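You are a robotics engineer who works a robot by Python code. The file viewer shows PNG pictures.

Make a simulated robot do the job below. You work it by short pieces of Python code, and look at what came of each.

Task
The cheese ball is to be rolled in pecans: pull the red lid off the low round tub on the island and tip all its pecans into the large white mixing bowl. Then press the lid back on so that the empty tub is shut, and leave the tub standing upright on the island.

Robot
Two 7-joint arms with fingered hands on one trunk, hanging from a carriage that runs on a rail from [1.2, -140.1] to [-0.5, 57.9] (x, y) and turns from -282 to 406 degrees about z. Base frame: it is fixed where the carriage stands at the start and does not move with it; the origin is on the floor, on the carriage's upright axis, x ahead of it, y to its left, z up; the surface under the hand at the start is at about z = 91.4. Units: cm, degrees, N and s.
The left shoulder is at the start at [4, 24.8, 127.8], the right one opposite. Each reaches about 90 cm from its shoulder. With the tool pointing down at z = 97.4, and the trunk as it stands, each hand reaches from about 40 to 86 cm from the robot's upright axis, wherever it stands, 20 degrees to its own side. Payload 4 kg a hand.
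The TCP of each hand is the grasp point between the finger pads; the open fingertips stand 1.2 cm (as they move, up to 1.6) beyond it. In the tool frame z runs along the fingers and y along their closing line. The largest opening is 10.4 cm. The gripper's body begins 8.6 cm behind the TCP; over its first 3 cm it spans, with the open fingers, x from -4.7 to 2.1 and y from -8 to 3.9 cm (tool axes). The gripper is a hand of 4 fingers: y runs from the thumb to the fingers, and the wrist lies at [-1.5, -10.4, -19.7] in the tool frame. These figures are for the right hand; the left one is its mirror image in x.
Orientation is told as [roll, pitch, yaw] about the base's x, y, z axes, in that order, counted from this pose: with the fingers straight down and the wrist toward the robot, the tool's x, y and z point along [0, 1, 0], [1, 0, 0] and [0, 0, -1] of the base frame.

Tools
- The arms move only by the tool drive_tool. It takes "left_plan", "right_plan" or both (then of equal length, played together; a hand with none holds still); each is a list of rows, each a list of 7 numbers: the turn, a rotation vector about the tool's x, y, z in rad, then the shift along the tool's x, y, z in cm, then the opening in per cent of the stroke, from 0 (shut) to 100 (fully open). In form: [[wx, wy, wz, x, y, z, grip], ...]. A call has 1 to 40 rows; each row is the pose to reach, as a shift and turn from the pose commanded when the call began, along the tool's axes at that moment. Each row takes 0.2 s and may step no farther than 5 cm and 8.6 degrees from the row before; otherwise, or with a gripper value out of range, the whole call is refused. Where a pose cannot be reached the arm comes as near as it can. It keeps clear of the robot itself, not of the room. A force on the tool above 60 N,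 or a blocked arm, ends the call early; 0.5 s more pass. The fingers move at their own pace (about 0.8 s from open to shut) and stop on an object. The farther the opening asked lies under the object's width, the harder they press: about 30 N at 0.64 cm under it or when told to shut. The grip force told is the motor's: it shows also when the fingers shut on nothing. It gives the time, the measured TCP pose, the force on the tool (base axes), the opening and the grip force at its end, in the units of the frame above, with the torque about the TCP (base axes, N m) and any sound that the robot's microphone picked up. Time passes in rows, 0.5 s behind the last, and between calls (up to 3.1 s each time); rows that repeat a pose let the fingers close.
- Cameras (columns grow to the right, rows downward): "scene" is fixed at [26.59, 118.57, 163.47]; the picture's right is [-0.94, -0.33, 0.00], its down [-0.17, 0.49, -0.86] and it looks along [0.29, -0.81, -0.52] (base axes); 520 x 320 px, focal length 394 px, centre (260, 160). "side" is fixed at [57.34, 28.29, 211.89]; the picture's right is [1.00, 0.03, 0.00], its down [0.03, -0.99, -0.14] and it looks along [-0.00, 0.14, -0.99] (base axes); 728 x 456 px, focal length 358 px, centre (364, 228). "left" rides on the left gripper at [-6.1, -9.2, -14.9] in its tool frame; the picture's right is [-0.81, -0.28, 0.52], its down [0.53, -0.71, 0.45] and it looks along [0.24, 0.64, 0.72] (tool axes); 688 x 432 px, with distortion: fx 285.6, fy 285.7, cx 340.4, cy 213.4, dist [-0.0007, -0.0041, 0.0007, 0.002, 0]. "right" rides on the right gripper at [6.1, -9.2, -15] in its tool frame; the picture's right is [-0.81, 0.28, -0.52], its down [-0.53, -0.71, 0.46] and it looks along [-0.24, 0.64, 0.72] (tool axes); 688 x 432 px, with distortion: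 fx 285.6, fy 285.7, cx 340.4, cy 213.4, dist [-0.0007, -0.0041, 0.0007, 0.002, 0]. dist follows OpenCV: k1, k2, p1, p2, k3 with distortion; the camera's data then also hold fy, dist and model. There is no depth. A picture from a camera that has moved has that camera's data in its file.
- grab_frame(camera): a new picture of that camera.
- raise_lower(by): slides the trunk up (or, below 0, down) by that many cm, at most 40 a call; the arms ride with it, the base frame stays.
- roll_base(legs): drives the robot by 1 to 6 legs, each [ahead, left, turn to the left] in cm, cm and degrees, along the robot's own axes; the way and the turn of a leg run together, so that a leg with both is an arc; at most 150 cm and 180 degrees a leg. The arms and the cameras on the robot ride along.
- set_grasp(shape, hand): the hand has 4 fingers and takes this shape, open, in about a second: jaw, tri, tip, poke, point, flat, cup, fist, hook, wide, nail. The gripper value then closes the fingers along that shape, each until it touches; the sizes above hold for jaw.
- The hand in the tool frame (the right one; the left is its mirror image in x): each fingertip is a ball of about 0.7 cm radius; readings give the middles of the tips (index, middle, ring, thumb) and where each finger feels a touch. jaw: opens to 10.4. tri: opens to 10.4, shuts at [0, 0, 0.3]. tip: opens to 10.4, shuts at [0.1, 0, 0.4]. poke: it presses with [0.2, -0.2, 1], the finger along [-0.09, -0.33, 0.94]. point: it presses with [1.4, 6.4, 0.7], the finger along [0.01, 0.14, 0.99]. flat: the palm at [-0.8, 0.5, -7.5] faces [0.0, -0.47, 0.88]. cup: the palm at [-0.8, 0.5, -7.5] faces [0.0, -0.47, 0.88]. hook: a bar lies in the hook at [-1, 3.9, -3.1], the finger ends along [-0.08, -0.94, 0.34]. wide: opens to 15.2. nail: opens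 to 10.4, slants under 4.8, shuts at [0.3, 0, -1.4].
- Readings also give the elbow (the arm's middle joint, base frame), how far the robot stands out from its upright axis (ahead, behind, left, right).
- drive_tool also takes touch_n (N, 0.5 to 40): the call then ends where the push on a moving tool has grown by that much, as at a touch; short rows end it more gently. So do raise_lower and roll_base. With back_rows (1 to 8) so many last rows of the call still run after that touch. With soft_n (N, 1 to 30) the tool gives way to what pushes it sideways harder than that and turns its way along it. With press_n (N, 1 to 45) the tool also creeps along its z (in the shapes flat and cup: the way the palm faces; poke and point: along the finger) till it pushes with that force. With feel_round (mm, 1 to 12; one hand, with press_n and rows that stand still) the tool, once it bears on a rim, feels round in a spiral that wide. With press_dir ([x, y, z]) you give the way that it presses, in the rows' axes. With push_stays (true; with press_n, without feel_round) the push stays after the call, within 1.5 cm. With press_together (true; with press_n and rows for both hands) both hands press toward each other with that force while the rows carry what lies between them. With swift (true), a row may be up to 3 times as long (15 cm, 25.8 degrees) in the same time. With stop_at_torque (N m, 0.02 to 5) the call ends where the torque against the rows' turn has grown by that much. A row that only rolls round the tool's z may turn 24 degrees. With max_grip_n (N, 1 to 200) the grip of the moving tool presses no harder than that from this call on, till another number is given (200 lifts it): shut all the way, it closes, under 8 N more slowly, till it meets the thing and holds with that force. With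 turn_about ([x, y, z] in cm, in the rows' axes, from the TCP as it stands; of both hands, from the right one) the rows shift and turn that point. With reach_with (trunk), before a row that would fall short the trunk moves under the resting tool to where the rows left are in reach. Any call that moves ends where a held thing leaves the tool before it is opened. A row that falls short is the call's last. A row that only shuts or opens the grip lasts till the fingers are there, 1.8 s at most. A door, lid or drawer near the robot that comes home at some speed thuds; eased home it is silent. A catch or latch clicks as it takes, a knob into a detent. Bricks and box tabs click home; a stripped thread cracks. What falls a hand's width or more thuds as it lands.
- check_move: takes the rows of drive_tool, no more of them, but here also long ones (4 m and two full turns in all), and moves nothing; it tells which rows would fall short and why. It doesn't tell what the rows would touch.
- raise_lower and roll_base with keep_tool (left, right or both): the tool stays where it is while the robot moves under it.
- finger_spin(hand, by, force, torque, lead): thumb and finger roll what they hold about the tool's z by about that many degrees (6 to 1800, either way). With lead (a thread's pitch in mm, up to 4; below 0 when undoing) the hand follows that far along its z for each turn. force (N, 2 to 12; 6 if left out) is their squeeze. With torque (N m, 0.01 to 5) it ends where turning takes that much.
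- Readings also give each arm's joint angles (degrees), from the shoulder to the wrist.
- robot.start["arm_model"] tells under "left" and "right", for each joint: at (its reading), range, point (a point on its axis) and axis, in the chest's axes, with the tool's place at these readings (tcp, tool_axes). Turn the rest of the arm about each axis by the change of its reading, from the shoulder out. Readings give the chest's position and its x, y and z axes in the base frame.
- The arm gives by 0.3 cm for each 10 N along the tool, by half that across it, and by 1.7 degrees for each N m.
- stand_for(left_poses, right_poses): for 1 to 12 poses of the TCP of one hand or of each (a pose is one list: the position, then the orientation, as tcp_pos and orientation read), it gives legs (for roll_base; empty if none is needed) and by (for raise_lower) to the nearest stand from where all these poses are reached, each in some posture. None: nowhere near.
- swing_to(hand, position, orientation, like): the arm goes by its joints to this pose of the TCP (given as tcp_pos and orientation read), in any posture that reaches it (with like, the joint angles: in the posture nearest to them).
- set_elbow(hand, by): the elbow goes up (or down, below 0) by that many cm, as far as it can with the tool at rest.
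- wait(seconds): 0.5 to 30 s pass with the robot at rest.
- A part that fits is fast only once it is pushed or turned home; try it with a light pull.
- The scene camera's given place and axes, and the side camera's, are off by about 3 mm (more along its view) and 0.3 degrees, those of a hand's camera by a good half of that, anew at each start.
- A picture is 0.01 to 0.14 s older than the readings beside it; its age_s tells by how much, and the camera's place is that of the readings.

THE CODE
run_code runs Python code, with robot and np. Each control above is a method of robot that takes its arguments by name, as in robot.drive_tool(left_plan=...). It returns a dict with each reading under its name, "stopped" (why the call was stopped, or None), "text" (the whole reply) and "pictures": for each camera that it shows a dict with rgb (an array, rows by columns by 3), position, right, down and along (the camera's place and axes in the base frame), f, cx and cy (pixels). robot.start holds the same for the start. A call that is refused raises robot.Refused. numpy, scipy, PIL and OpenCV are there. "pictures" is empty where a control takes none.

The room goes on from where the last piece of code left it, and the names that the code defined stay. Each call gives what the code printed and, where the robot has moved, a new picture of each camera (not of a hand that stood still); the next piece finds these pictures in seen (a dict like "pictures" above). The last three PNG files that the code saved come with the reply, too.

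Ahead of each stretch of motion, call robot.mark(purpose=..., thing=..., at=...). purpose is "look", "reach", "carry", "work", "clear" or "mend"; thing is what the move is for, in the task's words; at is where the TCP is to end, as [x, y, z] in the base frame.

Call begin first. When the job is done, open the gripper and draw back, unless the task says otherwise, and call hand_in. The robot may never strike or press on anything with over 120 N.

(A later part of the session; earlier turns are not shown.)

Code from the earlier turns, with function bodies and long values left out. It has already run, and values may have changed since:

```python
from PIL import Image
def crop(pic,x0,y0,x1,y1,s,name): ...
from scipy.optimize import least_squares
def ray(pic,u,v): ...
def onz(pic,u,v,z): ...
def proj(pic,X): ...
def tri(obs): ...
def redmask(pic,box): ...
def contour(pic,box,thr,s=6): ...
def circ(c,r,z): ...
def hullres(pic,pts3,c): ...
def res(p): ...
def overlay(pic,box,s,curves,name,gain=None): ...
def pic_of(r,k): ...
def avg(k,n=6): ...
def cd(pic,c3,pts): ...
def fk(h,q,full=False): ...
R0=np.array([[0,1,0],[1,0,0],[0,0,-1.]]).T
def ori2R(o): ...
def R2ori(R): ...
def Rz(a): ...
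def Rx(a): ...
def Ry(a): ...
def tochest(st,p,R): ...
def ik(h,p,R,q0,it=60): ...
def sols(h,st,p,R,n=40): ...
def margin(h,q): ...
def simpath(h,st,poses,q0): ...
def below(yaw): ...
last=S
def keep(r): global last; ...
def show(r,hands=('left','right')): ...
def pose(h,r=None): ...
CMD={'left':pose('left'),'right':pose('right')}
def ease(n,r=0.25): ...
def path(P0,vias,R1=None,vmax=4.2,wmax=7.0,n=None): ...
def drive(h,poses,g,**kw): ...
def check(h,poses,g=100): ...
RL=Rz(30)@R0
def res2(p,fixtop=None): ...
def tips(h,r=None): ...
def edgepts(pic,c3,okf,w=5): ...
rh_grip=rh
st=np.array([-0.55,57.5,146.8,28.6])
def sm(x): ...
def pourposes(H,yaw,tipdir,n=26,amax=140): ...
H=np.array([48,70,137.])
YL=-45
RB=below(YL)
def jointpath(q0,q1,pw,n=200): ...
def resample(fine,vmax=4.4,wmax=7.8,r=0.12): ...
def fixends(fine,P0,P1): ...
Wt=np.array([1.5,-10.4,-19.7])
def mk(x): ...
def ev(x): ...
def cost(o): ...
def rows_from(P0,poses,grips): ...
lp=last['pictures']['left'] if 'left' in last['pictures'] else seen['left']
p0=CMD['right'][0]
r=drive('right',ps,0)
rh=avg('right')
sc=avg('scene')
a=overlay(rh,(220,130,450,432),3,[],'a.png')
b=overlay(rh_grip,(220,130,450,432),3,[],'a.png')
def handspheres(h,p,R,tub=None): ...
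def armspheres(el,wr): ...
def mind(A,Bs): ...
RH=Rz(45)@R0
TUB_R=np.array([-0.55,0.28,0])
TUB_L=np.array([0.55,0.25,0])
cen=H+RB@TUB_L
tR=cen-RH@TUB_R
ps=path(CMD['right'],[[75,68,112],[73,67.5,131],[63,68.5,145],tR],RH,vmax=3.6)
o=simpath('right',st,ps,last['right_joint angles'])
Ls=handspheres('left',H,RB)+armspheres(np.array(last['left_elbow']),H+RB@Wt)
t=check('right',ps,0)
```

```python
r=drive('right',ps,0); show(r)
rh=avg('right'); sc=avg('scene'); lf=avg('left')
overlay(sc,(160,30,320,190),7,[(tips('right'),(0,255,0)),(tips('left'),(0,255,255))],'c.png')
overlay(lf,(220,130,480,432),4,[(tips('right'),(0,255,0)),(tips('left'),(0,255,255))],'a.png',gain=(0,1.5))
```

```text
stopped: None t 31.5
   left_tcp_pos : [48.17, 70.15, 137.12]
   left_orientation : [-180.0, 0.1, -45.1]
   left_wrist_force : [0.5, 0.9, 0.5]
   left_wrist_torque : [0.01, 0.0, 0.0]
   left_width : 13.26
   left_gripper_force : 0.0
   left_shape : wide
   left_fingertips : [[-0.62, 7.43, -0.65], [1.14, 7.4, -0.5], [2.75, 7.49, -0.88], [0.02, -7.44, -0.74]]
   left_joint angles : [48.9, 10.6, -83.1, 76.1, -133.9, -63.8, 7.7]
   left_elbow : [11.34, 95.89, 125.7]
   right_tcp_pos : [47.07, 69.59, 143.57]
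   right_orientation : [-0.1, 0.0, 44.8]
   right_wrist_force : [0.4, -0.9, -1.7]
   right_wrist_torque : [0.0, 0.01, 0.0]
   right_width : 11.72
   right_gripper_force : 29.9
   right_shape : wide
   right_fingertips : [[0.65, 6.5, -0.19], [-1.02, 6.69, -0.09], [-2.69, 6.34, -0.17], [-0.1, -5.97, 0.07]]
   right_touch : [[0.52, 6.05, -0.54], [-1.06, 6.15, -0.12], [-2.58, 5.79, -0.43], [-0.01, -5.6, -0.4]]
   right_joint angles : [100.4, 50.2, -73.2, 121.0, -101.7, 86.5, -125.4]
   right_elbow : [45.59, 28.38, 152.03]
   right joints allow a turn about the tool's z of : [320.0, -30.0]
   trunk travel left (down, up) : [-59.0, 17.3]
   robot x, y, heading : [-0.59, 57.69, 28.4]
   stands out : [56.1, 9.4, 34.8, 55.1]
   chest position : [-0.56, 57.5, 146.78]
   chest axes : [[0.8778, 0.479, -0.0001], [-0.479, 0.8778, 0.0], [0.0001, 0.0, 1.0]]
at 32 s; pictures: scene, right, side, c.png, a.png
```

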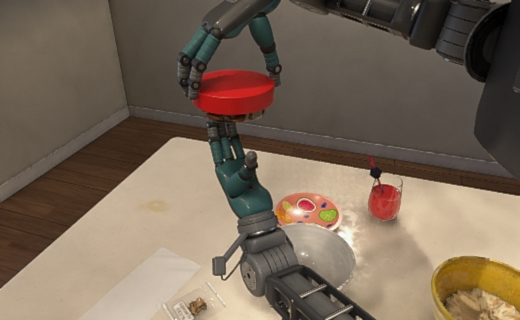

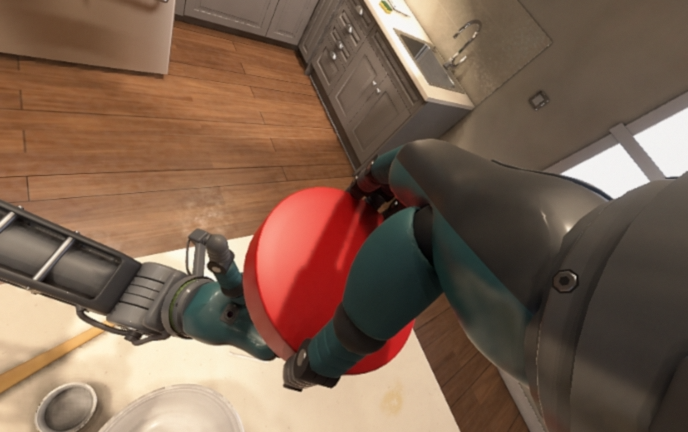

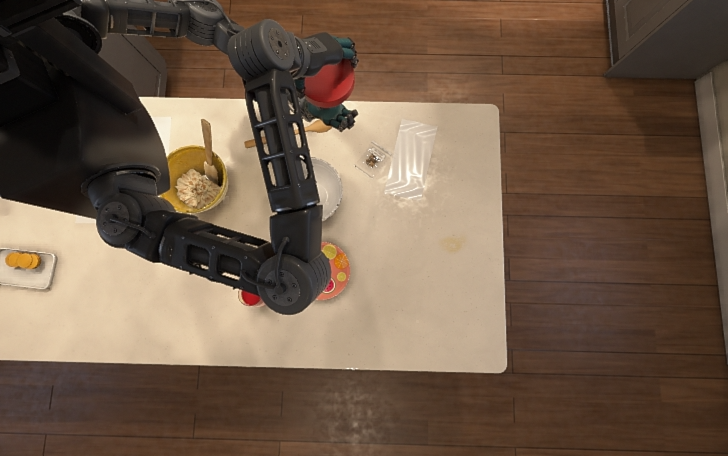

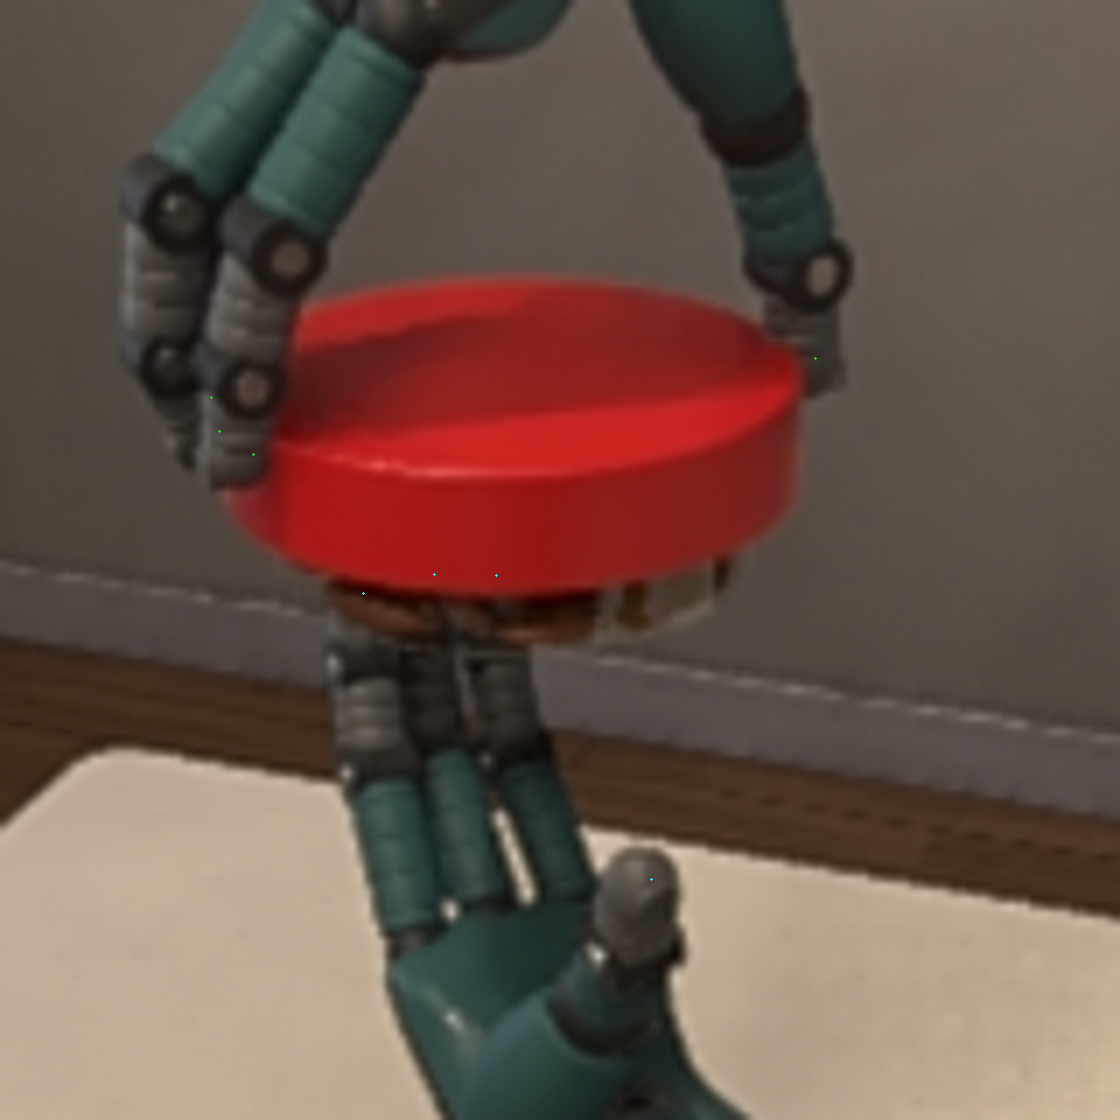

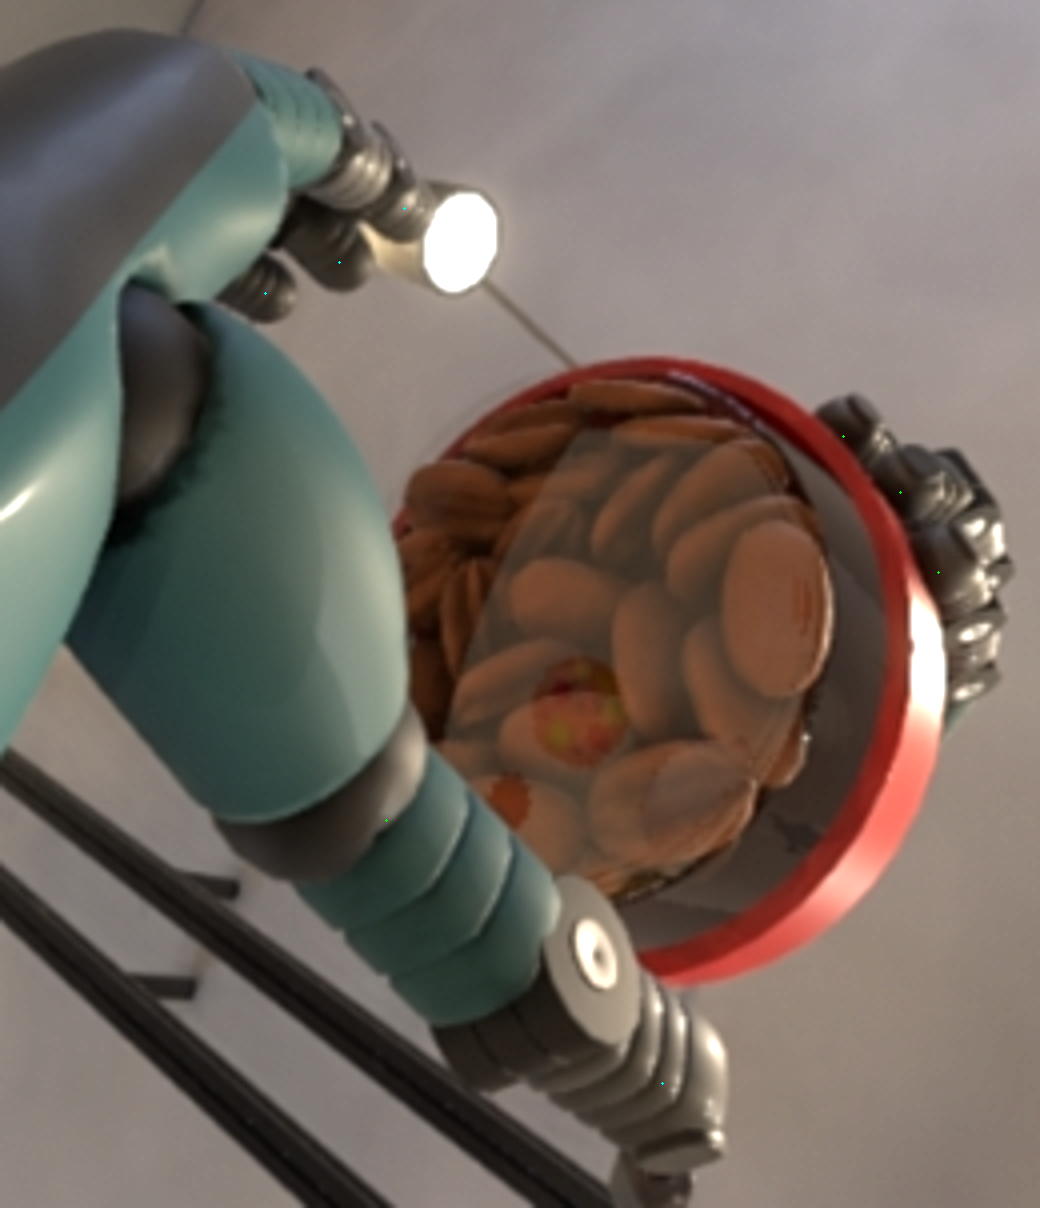

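```python
lf=avg('left',12); sc=avg('scene',12)
sc['cx']=260-2.0; sc['cy']=160+0.0
th=np.linspace(0,2*np.pi,240,endpoint=False)
pr,Rr=pose('right'); cexp=pr+Rr@np.array([-0.55,0.28,-0.6]); print('expected lid top centre',cexp)
cL=contour(sc,(185,62,282,120),0.42,s=5); cL=cL[(cL[:,0]>204)&~((cL[:,0]>268)&(cL[:,1]<86))]
lo=[(220+x/4,130+y/4) for x,y in [(560,374),(650,357),(740,375),(815,420),(880,500),(925,590),(945,690),(930,790),(880,880),(800,948),(700,982),(480,423),(400,510)]]
def r3(p):
    pts=np.r_[circ(p[:2],p[2],p[3]),circ(p[:2],p[2],p[4])]
    return np.r_[hullres(sc,pts,cL[::25]),hullres(lf,pts,lo)]
f=least_squares(r3,[cexp[0],cexp[1],5.8,cexp[2],cexp[2]-2.4],diff_step=1e-4,loss='soft_l1',f_scale=0.5); print('lid',f.x,np.std(f.fun)); Lp=f.x
bo=[(220+x/4,130+y/4) for x,y in [(430,445),(500,392),(680,372),(760,425),(815,520),(832,620),(810,710),(760,800),(700,865),(620,900)]]
g=least_squares(lambda p:cd(lf,circ(p[:2],p[2],139.9),bo),[Lp[0],Lp[1],4.8],diff_step=1e-4,loss='soft_l1'); print('base at 139.9',g.x,g.fun)
g=least_squares(lambda p:cd(lf,circ(Lp[:2],p[0],p[1]),bo),[4.8,139.9],diff_step=1e-4,loss='soft_l1'); print('base concentric',g.x,g.fun)
th=np.linspace(0,2*np.pi,120,endpoint=False)
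cv=[(circ(Lp[:2],Lp[2],Lp[3]),(255,255,0)),(circ(Lp[:2],Lp[2],Lp[4]),(0,255,255)),(circ(Lp[:2],g.x[0],g.x[1]),(0,255,0))]
overlay(lf,(300,200,470,390),6,cv,'a.png',gain=(0,1.7))
overlay(sc,(180,60,290,135),10,cv,'b.png',gain=(10,2.2))
overlay(sc,(180,60,290,135),10,[],'c.png',gain=(30,3))
```

```text
expected lid top centre [ 47.66  69.4  144.17]
lid [ 47.92  69.57   5.77 144.02 141.59] 0.5700339288039953
base at 139.9 [47.92 69.65  4.87] [ 0.04  0.03 -0.34  0.23  0.43 -0.78  0.2   0.44 -0.79  0.29]
base concentric [  4.91 140.02] [ 0.13  0.06 -0.46  0.06  0.27 -0.89  0.16  0.49 -0.64  0.54]
at 32 s; pictures: a.png, b.png, c.png
```

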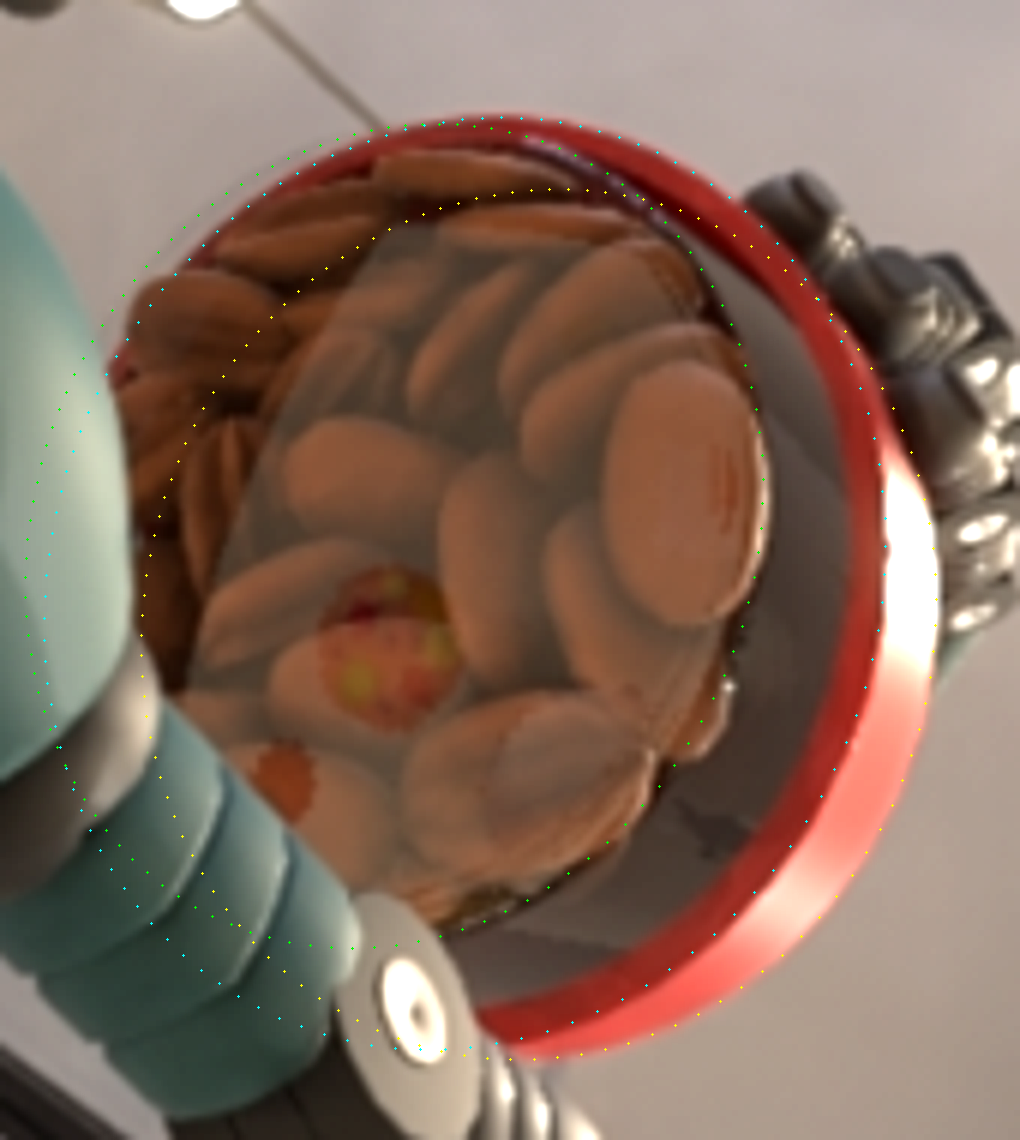

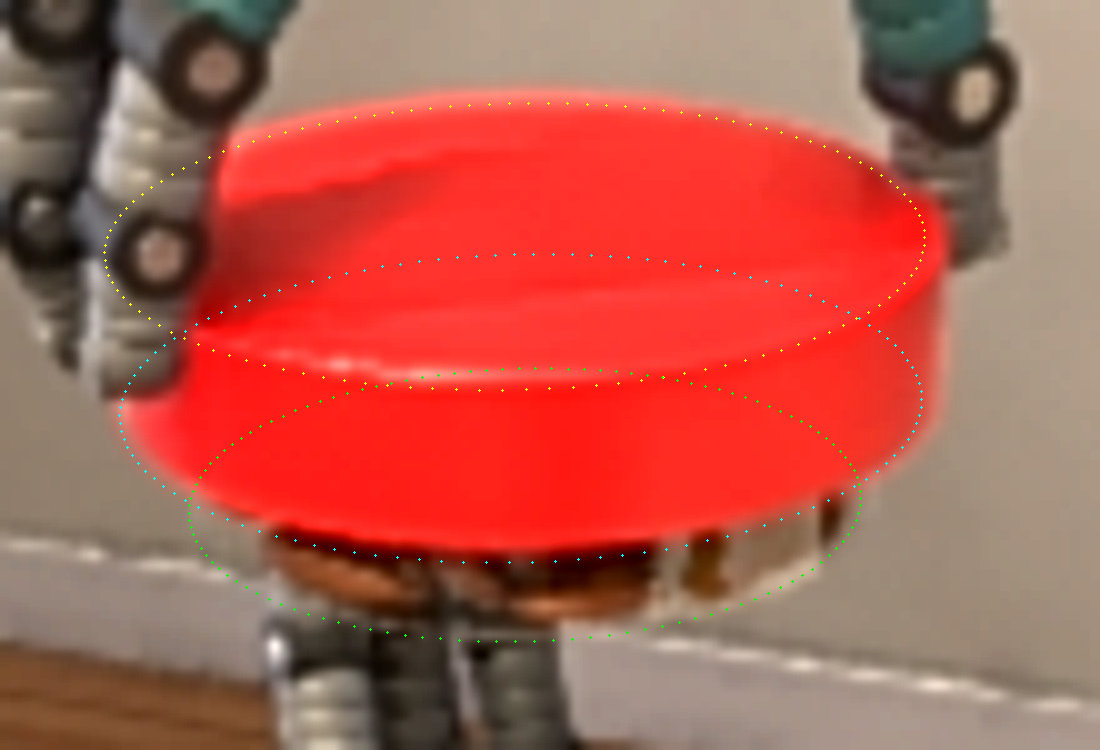

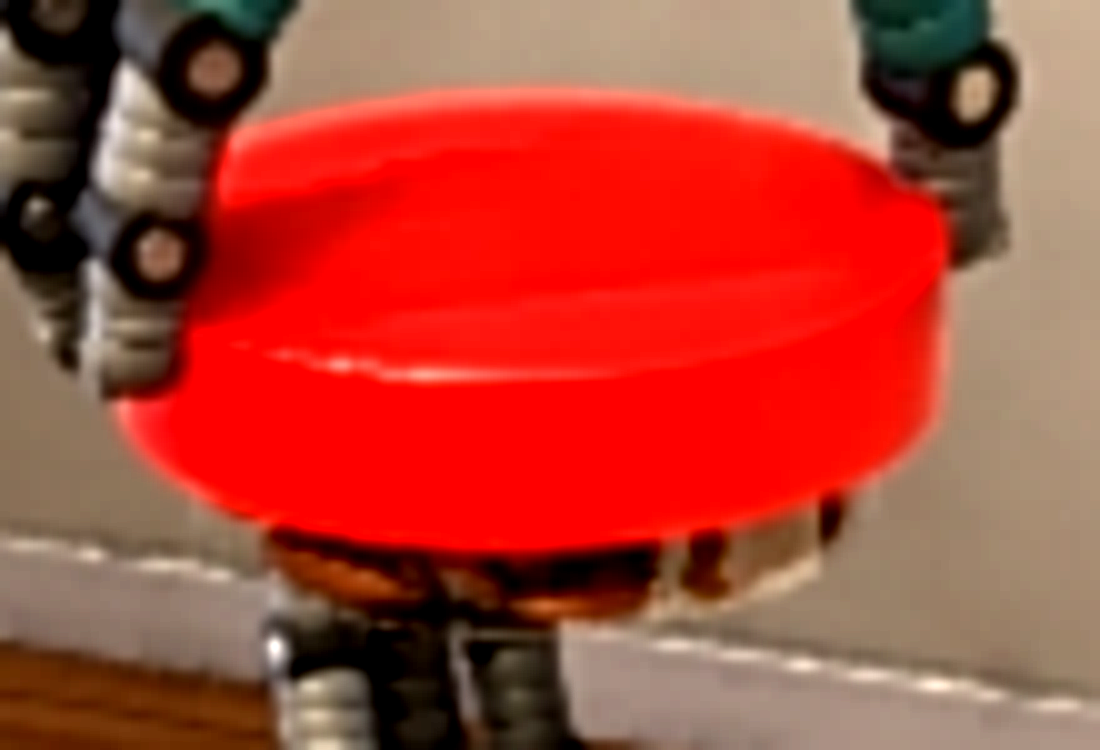

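```python
def drive2(pl,gl,pr_,gr,**kw):
    n=len(pl); f=lambda g:g if hasattr(g,'__len__') else [g]*n
    r=keep(robot.drive_tool(left_plan=rows_from(CMD['left'],pl,f(gl)),right_plan=rows_from(CMD['right'],pr_,f(gr)),**kw))
    if r['stopped'] is None: CMD['left']=pl[-1]; CMD['right']=pr_[-1]
    else: CMD['left']=pose('left'); CMD['right']=pose('right')
    return r
robot.mark(purpose='reach',thing='body of the tub',at=[48,70,137])
p0=CMD['right'][0]
dz=[0.5,1.5,2.5,3.1,3.4]+[3.4]*6
pr_=[(p0-[0,0,z],RH) for z in dz]
gl=[86,84,81,78,75,71,67,63,60,0,0]
r=drive2([CMD['left']]*len(dz),gl,pr_,0); show(r)
sc=avg('scene'); sc['cx']=258; lf=avg('left')
overlay(sc,(160,60,320,190),7,[(tips('right'),(0,255,0)),(tips('left'),(0,255,255))],'c.png',gain=(0,1.6))
overlay(lf,(240,130,480,432),4,[(tips('left'),(0,255,255))],'a.png',gain=(0,1.6))
```

```text
stopped: None t 36.3
   left_tcp_pos : [48.21, 70.08, 136.94]
   left_orientation : [179.9, 0.1, -45.3]
   left_wrist_force : [1.8, 1.3, -0.6]
   left_mean force : [0.83, 0.48, -0.28]
   left_wrist_torque : [-0.01, 0.05, -0.04]
   left_width : 9.68
   left_gripper_force : 30.2
   left_shape : wide
   left_fingertips : [[-0.63, 5.63, 0.34], [1.1, 5.54, 0.43], [2.78, 5.29, -0.05], [-0.11, -5.09, 0.38]]
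   left_touch : [[-0.61, 5.12, -0.15], [1.19, 5.31, 0.5], [2.59, 4.82, -0.06], [0.0, -4.69, 0.19]]
   left_joint angles : [49.0, 10.7, -83.0, 76.5, -133.7, -63.4, 7.7]
   left_elbow : [11.46, 95.84, 125.57]
   right_tcp_pos : [47.09, 69.51, 140.35]
   right_orientation : [0.0, 0.0, 44.9]
   right_wrist_force : [-1.8, -0.8, 1.3]
   right_mean force : [-0.96, -0.61, 0.33]
   right_wrist_torque : [-0.01, -0.02, -0.01]
   right_width : 11.71
   right_gripper_force : 30.0
   right_shape : wide
   right_fingertips : [[0.57, 6.43, -0.22], [-1.02, 6.69, -0.09], [-2.69, 6.34, -0.17], [-0.02, -6.03, 0.15]]
   right_touch : [[0.6, 6.12, -0.56], [-0.99, 6.15, -0.11], [-2.48, 5.93, -0.43], [-0.06, -5.47, -0.39]]
   right_joint angles : [99.3, 51.9, -76.5, 123.3, -104.2, 83.2, -124.1]
   right_elbow : [45.41, 27.54, 150.74]
   left joints allow a turn about the tool's z of : [70.0, -70.0]
   right joints allow a turn about the tool's z of : [320.0, -30.0]
   trunk travel left (down, up) : [-59.0, 17.3]
   robot x, y, heading : [-0.59, 57.69, 28.4]
   stands out : [56.0, 9.4, 34.9, 55.6]
   chest position : [-0.47, 57.53, 146.49]
   chest axes : [[0.8778, 0.479, -0.0001], [-0.479, 0.8778, 0.0], [0.0001, 0.0, 1.0]]
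at 36 s; pictures: scene, right, left, side, c.png, a.png
```

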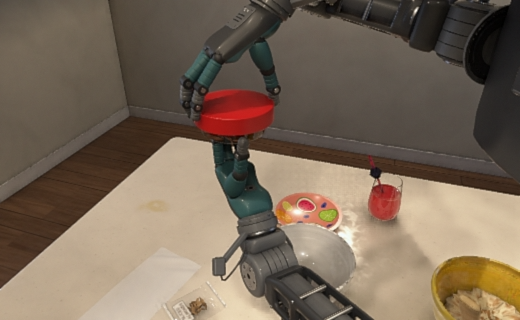

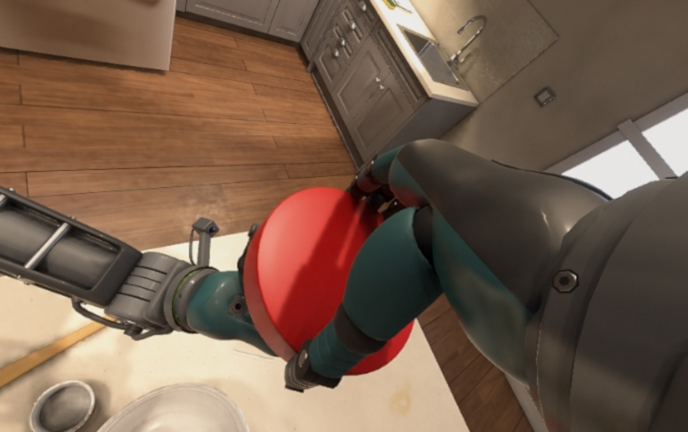

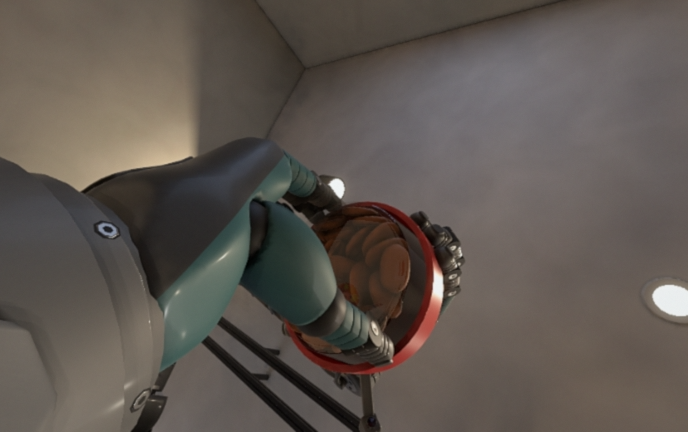

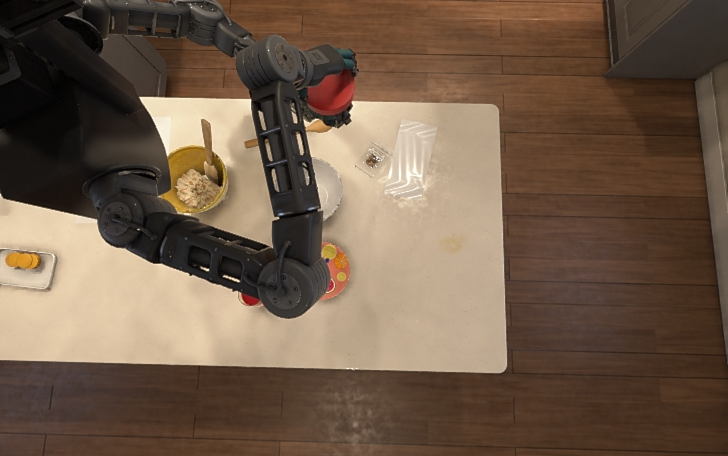

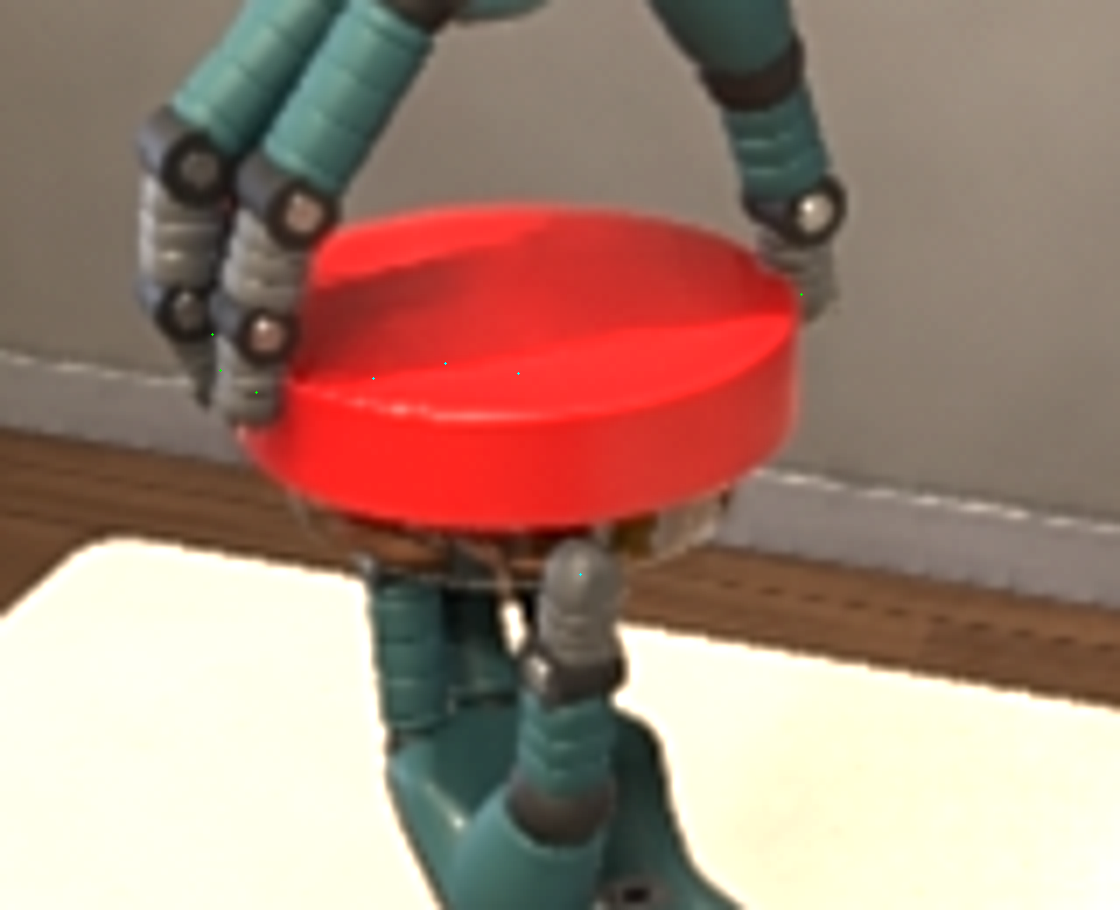

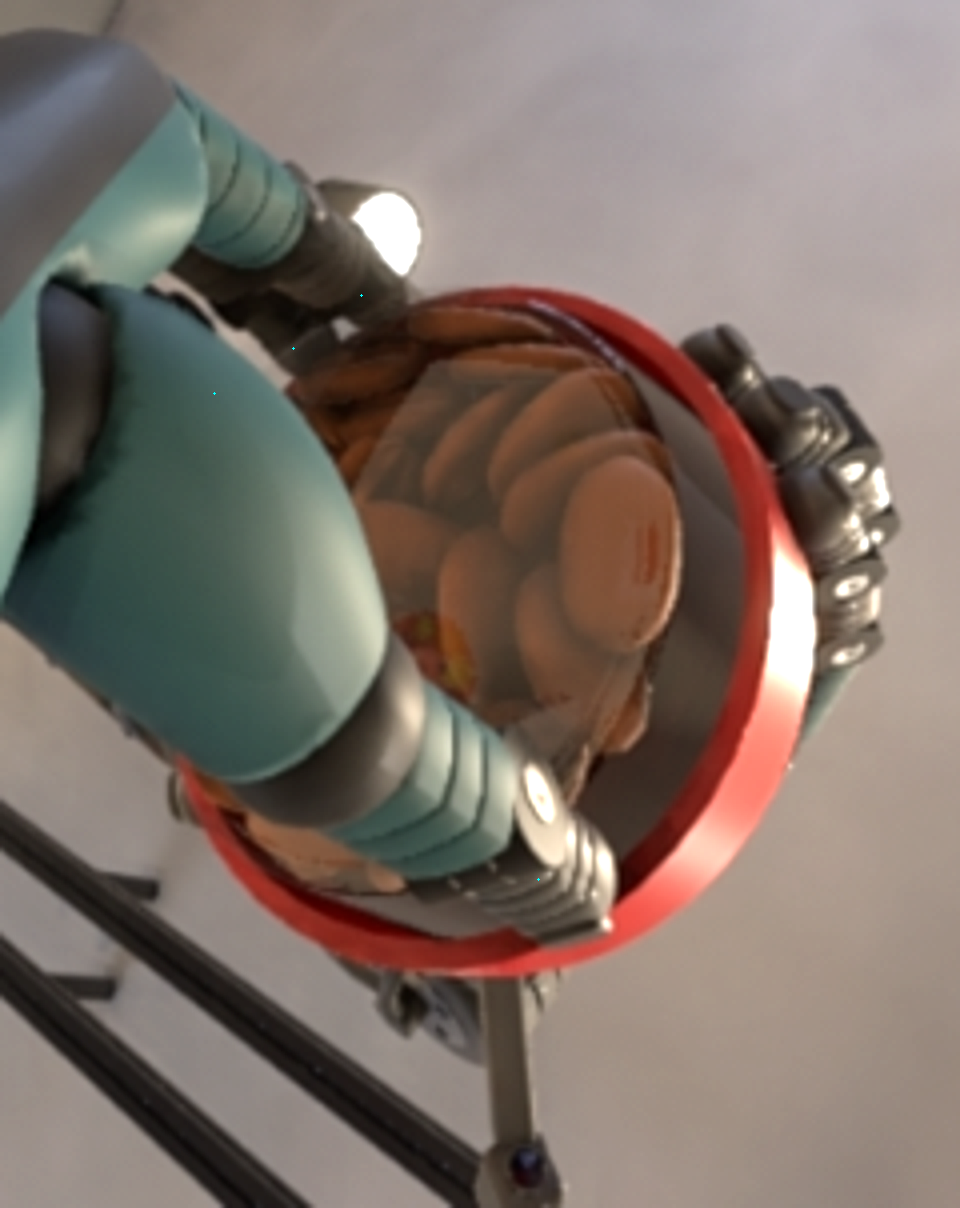

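```python
robot.mark(purpose='mend',thing='body of the tub: a deeper grip',at=[48,70,137])
p0=CMD['right'][0]
dz=[0,0,0.3,0.55,0.55,0.55,0.55,0.55,0.55]
pr_=[(p0-[0,0,z],RH) for z in dz]
gl=[71,71,71,71,69,64,60,0,0]
r=drive2([CMD['left']]*len(dz),gl,pr_,0); show(r)
sc=avg('scene'); sc['cx']=258; lf=avg('left'); rh=avg('right')
overlay(sc,(180,70,300,170),9,[(tips('right'),(0,255,0)),(tips('left'),(0,255,255))],'c.png',gain=(0,1.6))
overlay(lf,(240,130,480,432),4,[(tips('left'),(0,255,255))],'a.png',gain=(0,1.6))
```

```text
stopped: None t 39.9
   left_tcp_pos : [48.2, 70.05, 136.91]
   left_orientation : [179.9, 0.2, -45.3]
   left_wrist_force : [2.0, 0.5, 0.2]
   left_mean force : [1.15, 0.42, -0.15]
   left_wrist_torque : [0.03, 0.04, -0.06]
   left_width : 9.59
   left_gripper_force : 29.7
   left_shape : wide
   left_fingertips : [[-0.62, 5.68, 0.3], [1.12, 5.75, 0.31], [2.88, 5.51, -0.06], [-0.1, -5.16, 0.36]]
   left_touch : [[-0.64, 5.04, -0.46], [0.73, 5.88, 1.01], [2.5, 4.94, 0.15], [0.06, -4.68, -0.53]]
   left_joint angles : [49.1, 10.8, -83.0, 76.5, -133.7, -63.4, 7.7]
   left_elbow : [11.46, 95.84, 125.57]
   right_tcp_pos : [47.3, 69.62, 139.67]
   right_orientation : [-0.1, 0.0, 45.1]
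   right_wrist_force : [-3.8, -0.6, 2.2]
   right_mean force : [-1.11, -0.55, 1.11]
   right_wrist_torque : [0.0, -0.04, 0.09]
   right_width : 11.71
   right_gripper_force : 29.8
   right_shape : wide
   right_fingertips : [[0.57, 6.43, -0.22], [-1.02, 6.69, -0.09], [-2.69, 6.34, -0.17], [0.05, -5.95, 0.14]]
   right_touch : [[0.66, 6.1, -0.43], [-0.98, 6.17, -0.1], [-2.45, 5.92, -0.44], [-0.02, -5.56, -0.41]]
   right_joint angles : [98.7, 52.1, -76.8, 123.8, -105.0, 82.8, -123.9]
   right_elbow : [45.4, 27.23, 150.49]
   left joints allow a turn about the tool's z of : [70.0, -70.0]
   right joints allow a turn about the tool's z of : [320.0, -30.0]
   trunk travel left (down, up) : [-59.0, 17.3]
   robot x, y, heading : [-0.59, 57.69, 28.4]
   stands out : [56.0, 9.4, 34.9, 55.7]
   chest position : [-0.47, 57.53, 146.49]
   chest axes : [[0.8778, 0.479, -0.0001], [-0.479, 0.8778, 0.0], [0.0001, 0.0, 1.0]]
at 40 s; pictures: scene, right, side, c.png, a.png
```

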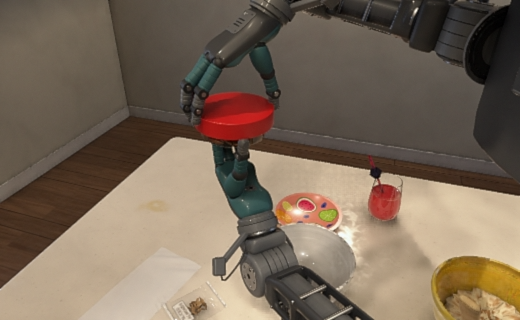

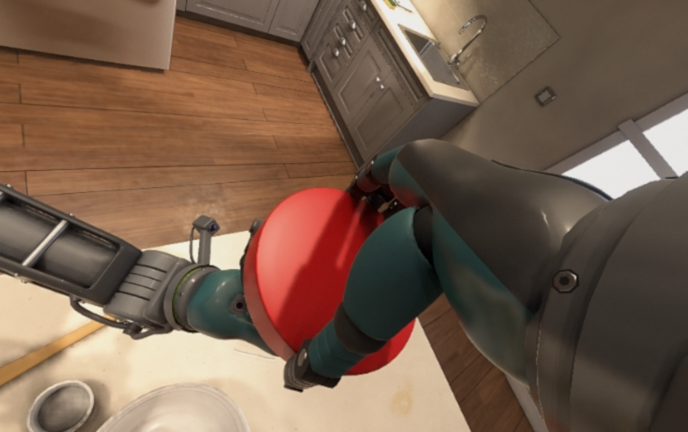

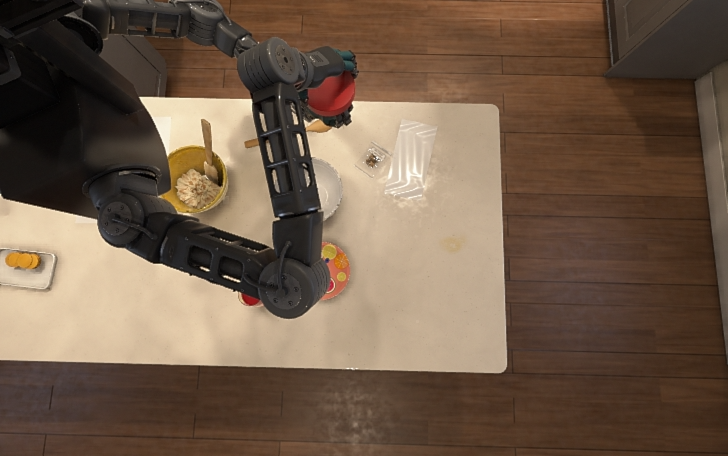

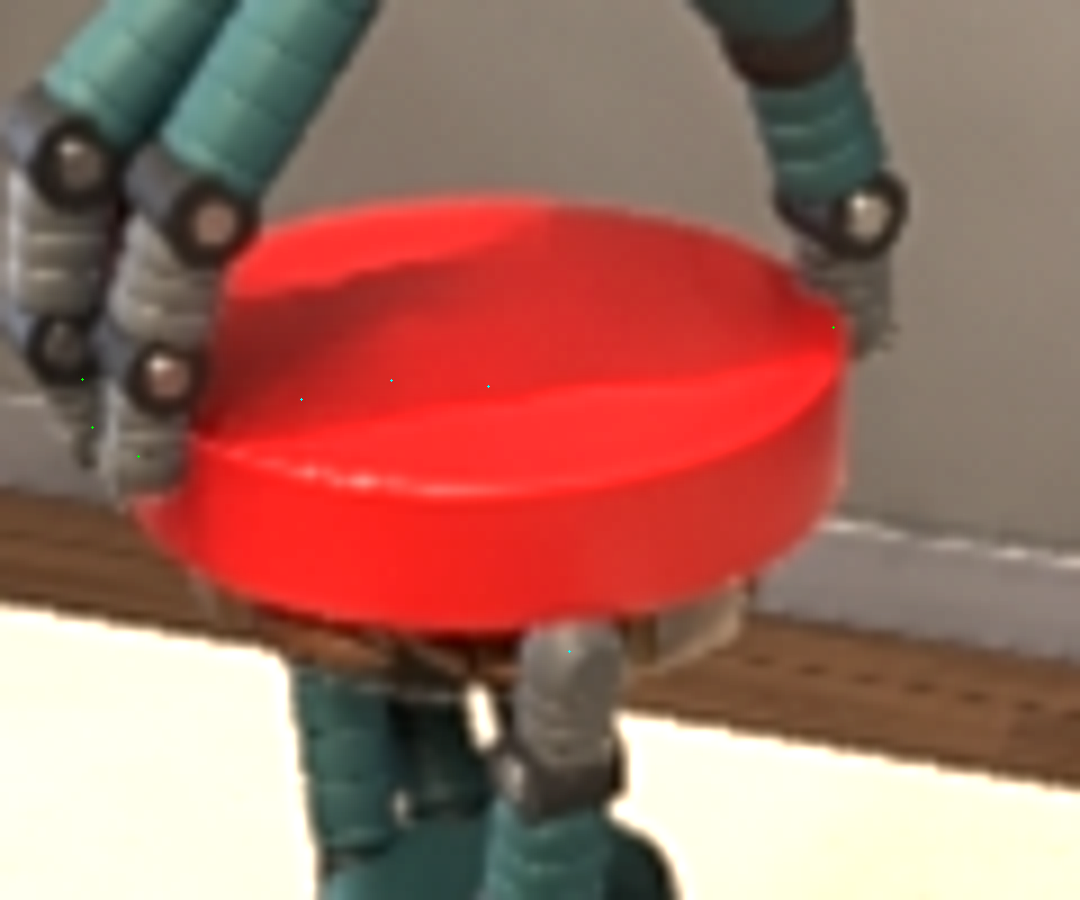

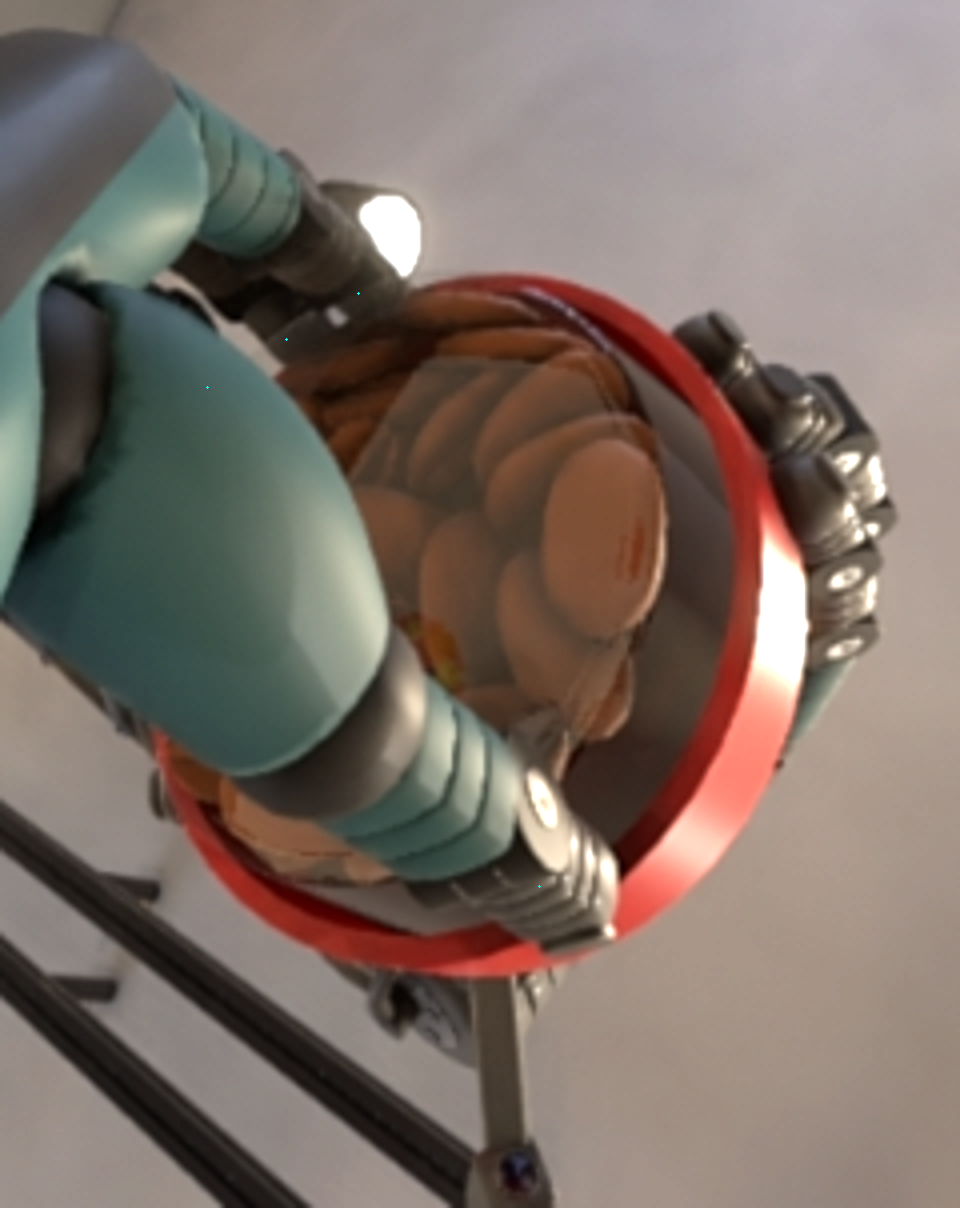

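```python
REF={'L':pose('left'),'R':pose('right'),'cmdL':CMD['left'],'cmdR':CMD['right'],'lf':lf,'rh':rh,'sc':sc}
def brief(r):
    print('stop',r['stopped'],{k:v for k,v in r.items() if 'sound' in k or 'heard' in k})
    for h in('left','right'): print(' ',h,r[h+'_tcp_pos'],r[h+'_orientation'],'F',r.get(h+'_mean force',r[h+'_wrist_force']),'T',r[h+'_wrist_torque'],'w',r[h+'_width'],r[h+'_gripper_force'],'\n     tips',r[h+'_fingertips'],'\n     touch',r.get(h+'_touch'))
robot.mark(purpose='work',thing='red lid: pull it off',at=[47.3,69.6,145])
p0=CMD['right'][0]
r=drive('right',[(p0+[0,0,z],RH) for z in (0.15,0.3,0.45,0.6,0.75,0.9,0.9,0.9)],0); brief(r); print(r['text'][-400:])
sc=avg('scene'); sc['cx']=258; lf=avg('left')
overlay(sc,(180,70,300,170),9,[],'c.png',gain=(0,1.6))
```

```text
stop None {}
  left [48.24, 70.1, 137.41] [179.9, -0.2, -45.4] F [3.11, 0.31, 5.61] T [0.0, 0.1, -0.15] w 9.59 30.4 
     tips [[-0.63, 5.56, 0.36], [1.12, 5.75, 0.31], [2.8, 5.28, 0.17], [-0.1, -5.29, 0.31]] 
     touch [[-0.59, 4.99, -0.43], [0.78, 5.93, 1.02], [2.55, 4.87, 0.11], [-0.02, -4.74, -0.37]]
  right [47.1, 69.6, 140.45] [-0.1, 0.3, 45.1] F [-2.79, 0.21, -5.89] T [-0.07, 0.05, 0.12] w 11.72 30.4 
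     tips [[0.57, 6.43, -0.22], [-1.02, 6.69, -0.09], [-2.69, 6.34, -0.17], [0.05, -5.95, 0.14]] 
     touch [[0.66, 6.04, -0.51], [-1.02, 6.25, -0.07], [-2.5, 5.79, -0.54], [-0.15, -5.53, -0.4]]
 angles: [99.3, 51.6, -76.4, 123.1, -103.9, 83.5, -124.4]
right_elbow: [45.52, 27.69, 151.16]
right joints allow a turn about the tool's z of: [320.0, -30.0]
trunk travel left (down, up): [-59.0, 17.3]
robot x, y, heading: [-0.59, 57.69, 28.4]
stands out: [56.0, 9.4, 35.0, 55.5]
chest position: [-0.47, 57.53, 146.49]
chest axes: [[0.8778, 0.479, -0.0001], [-0.479, 0.8778, 0.0], [0.0001, 0.0, 1.0]]
at 42 s; pictures: scene, right, left, side, c.png
```

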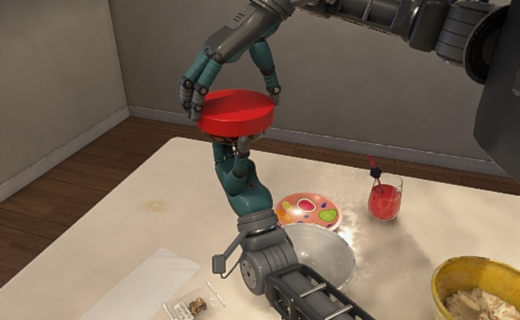

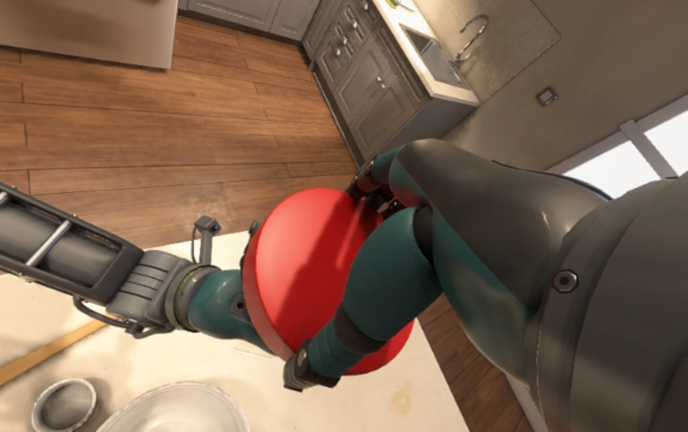

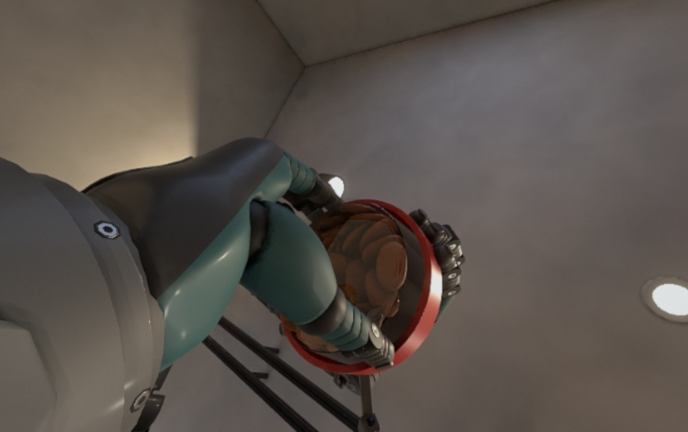

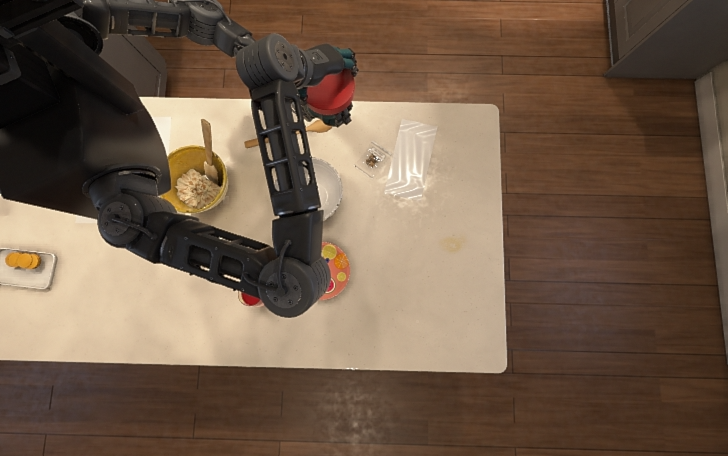

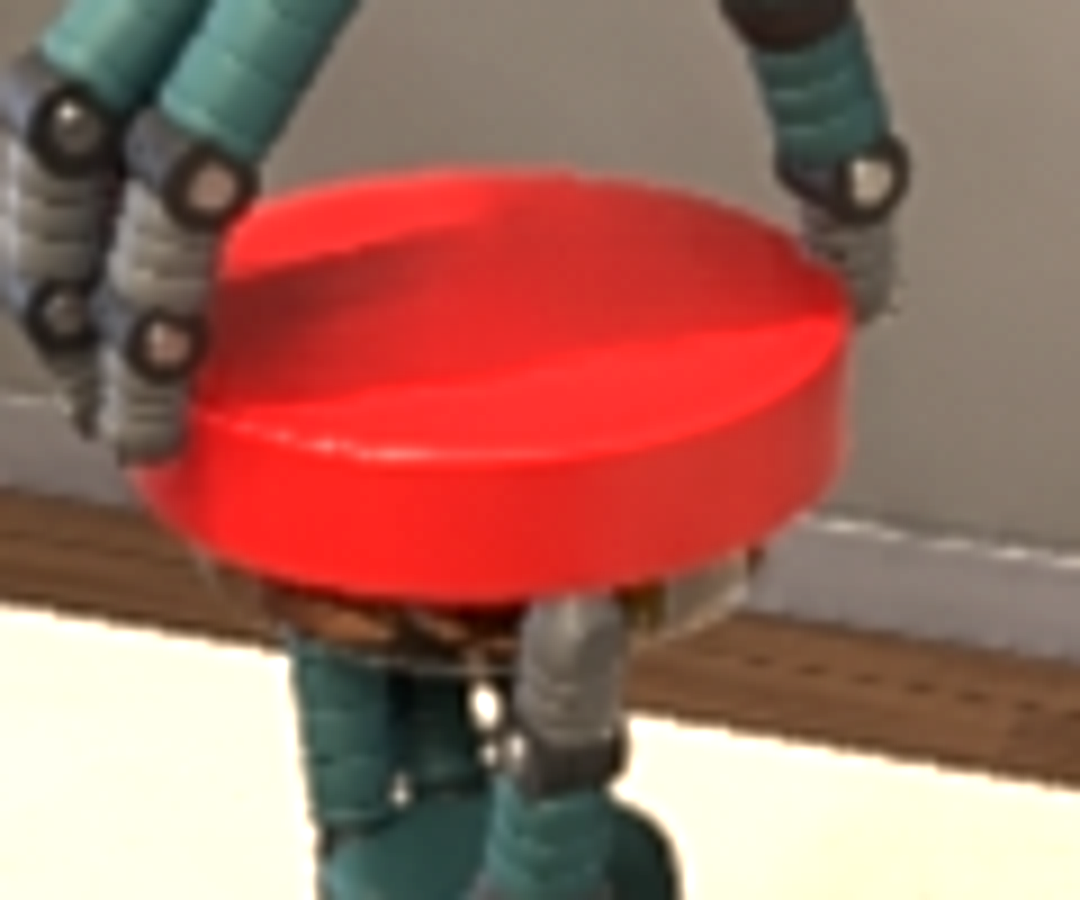

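```python
p0=CMD['right'][0]
r=drive('right',[(p0+[-0.12*min(1,z/0.6),0,z],RH) for z in (0.2,0.4,0.6,0.8,1.0,1.2,1.2,1.2)],0); brief(r); print([l for l in r['text'].split('\n') if 'sound' in l or 'heard' in l])
sc=avg('scene'); sc['cx']=258; lf=avg('left')
overlay(sc,(180,60,300,170),9,[],'c.png',gain=(0,1.6))
```

```text
stop None {'heard': 'pop'}
  left [48.22, 70.22, 137.15] [180.0, -0.1, -44.9] F [0.37, 0.97, -0.73] T [0.0, 0.05, -0.02] w 9.54 30.0 
     tips [[-0.74, 5.36, 0.39], [1.16, 5.62, 0.36], [2.8, 5.28, 0.17], [0.0, -5.15, 0.42]] 
     touch [[-0.62, 4.86, -0.3], [1.08, 5.09, 0.47], [2.51, 4.77, 0.21], [-0.02, -4.68, 0.1]]
  right [47.26, 69.5, 141.92] [0.0, 0.0, 44.8] F [-0.45, -0.6, -0.63] T [0.02, 0.01, 0.0] w 11.72 30.0 
     tips [[0.49, 6.44, -0.24], [-1.08, 6.55, -0.08], [-2.6, 6.15, -0.04], [0.12, -6.02, 0.1]] 
     touch [[0.5, 5.96, -0.46], [-1.14, 6.22, -0.06], [-2.63, 5.7, -0.41], [0.11, -5.52, -0.37]]
['heard: pop']
at 44 s; pictures: scene, right, left, side, c.png
```

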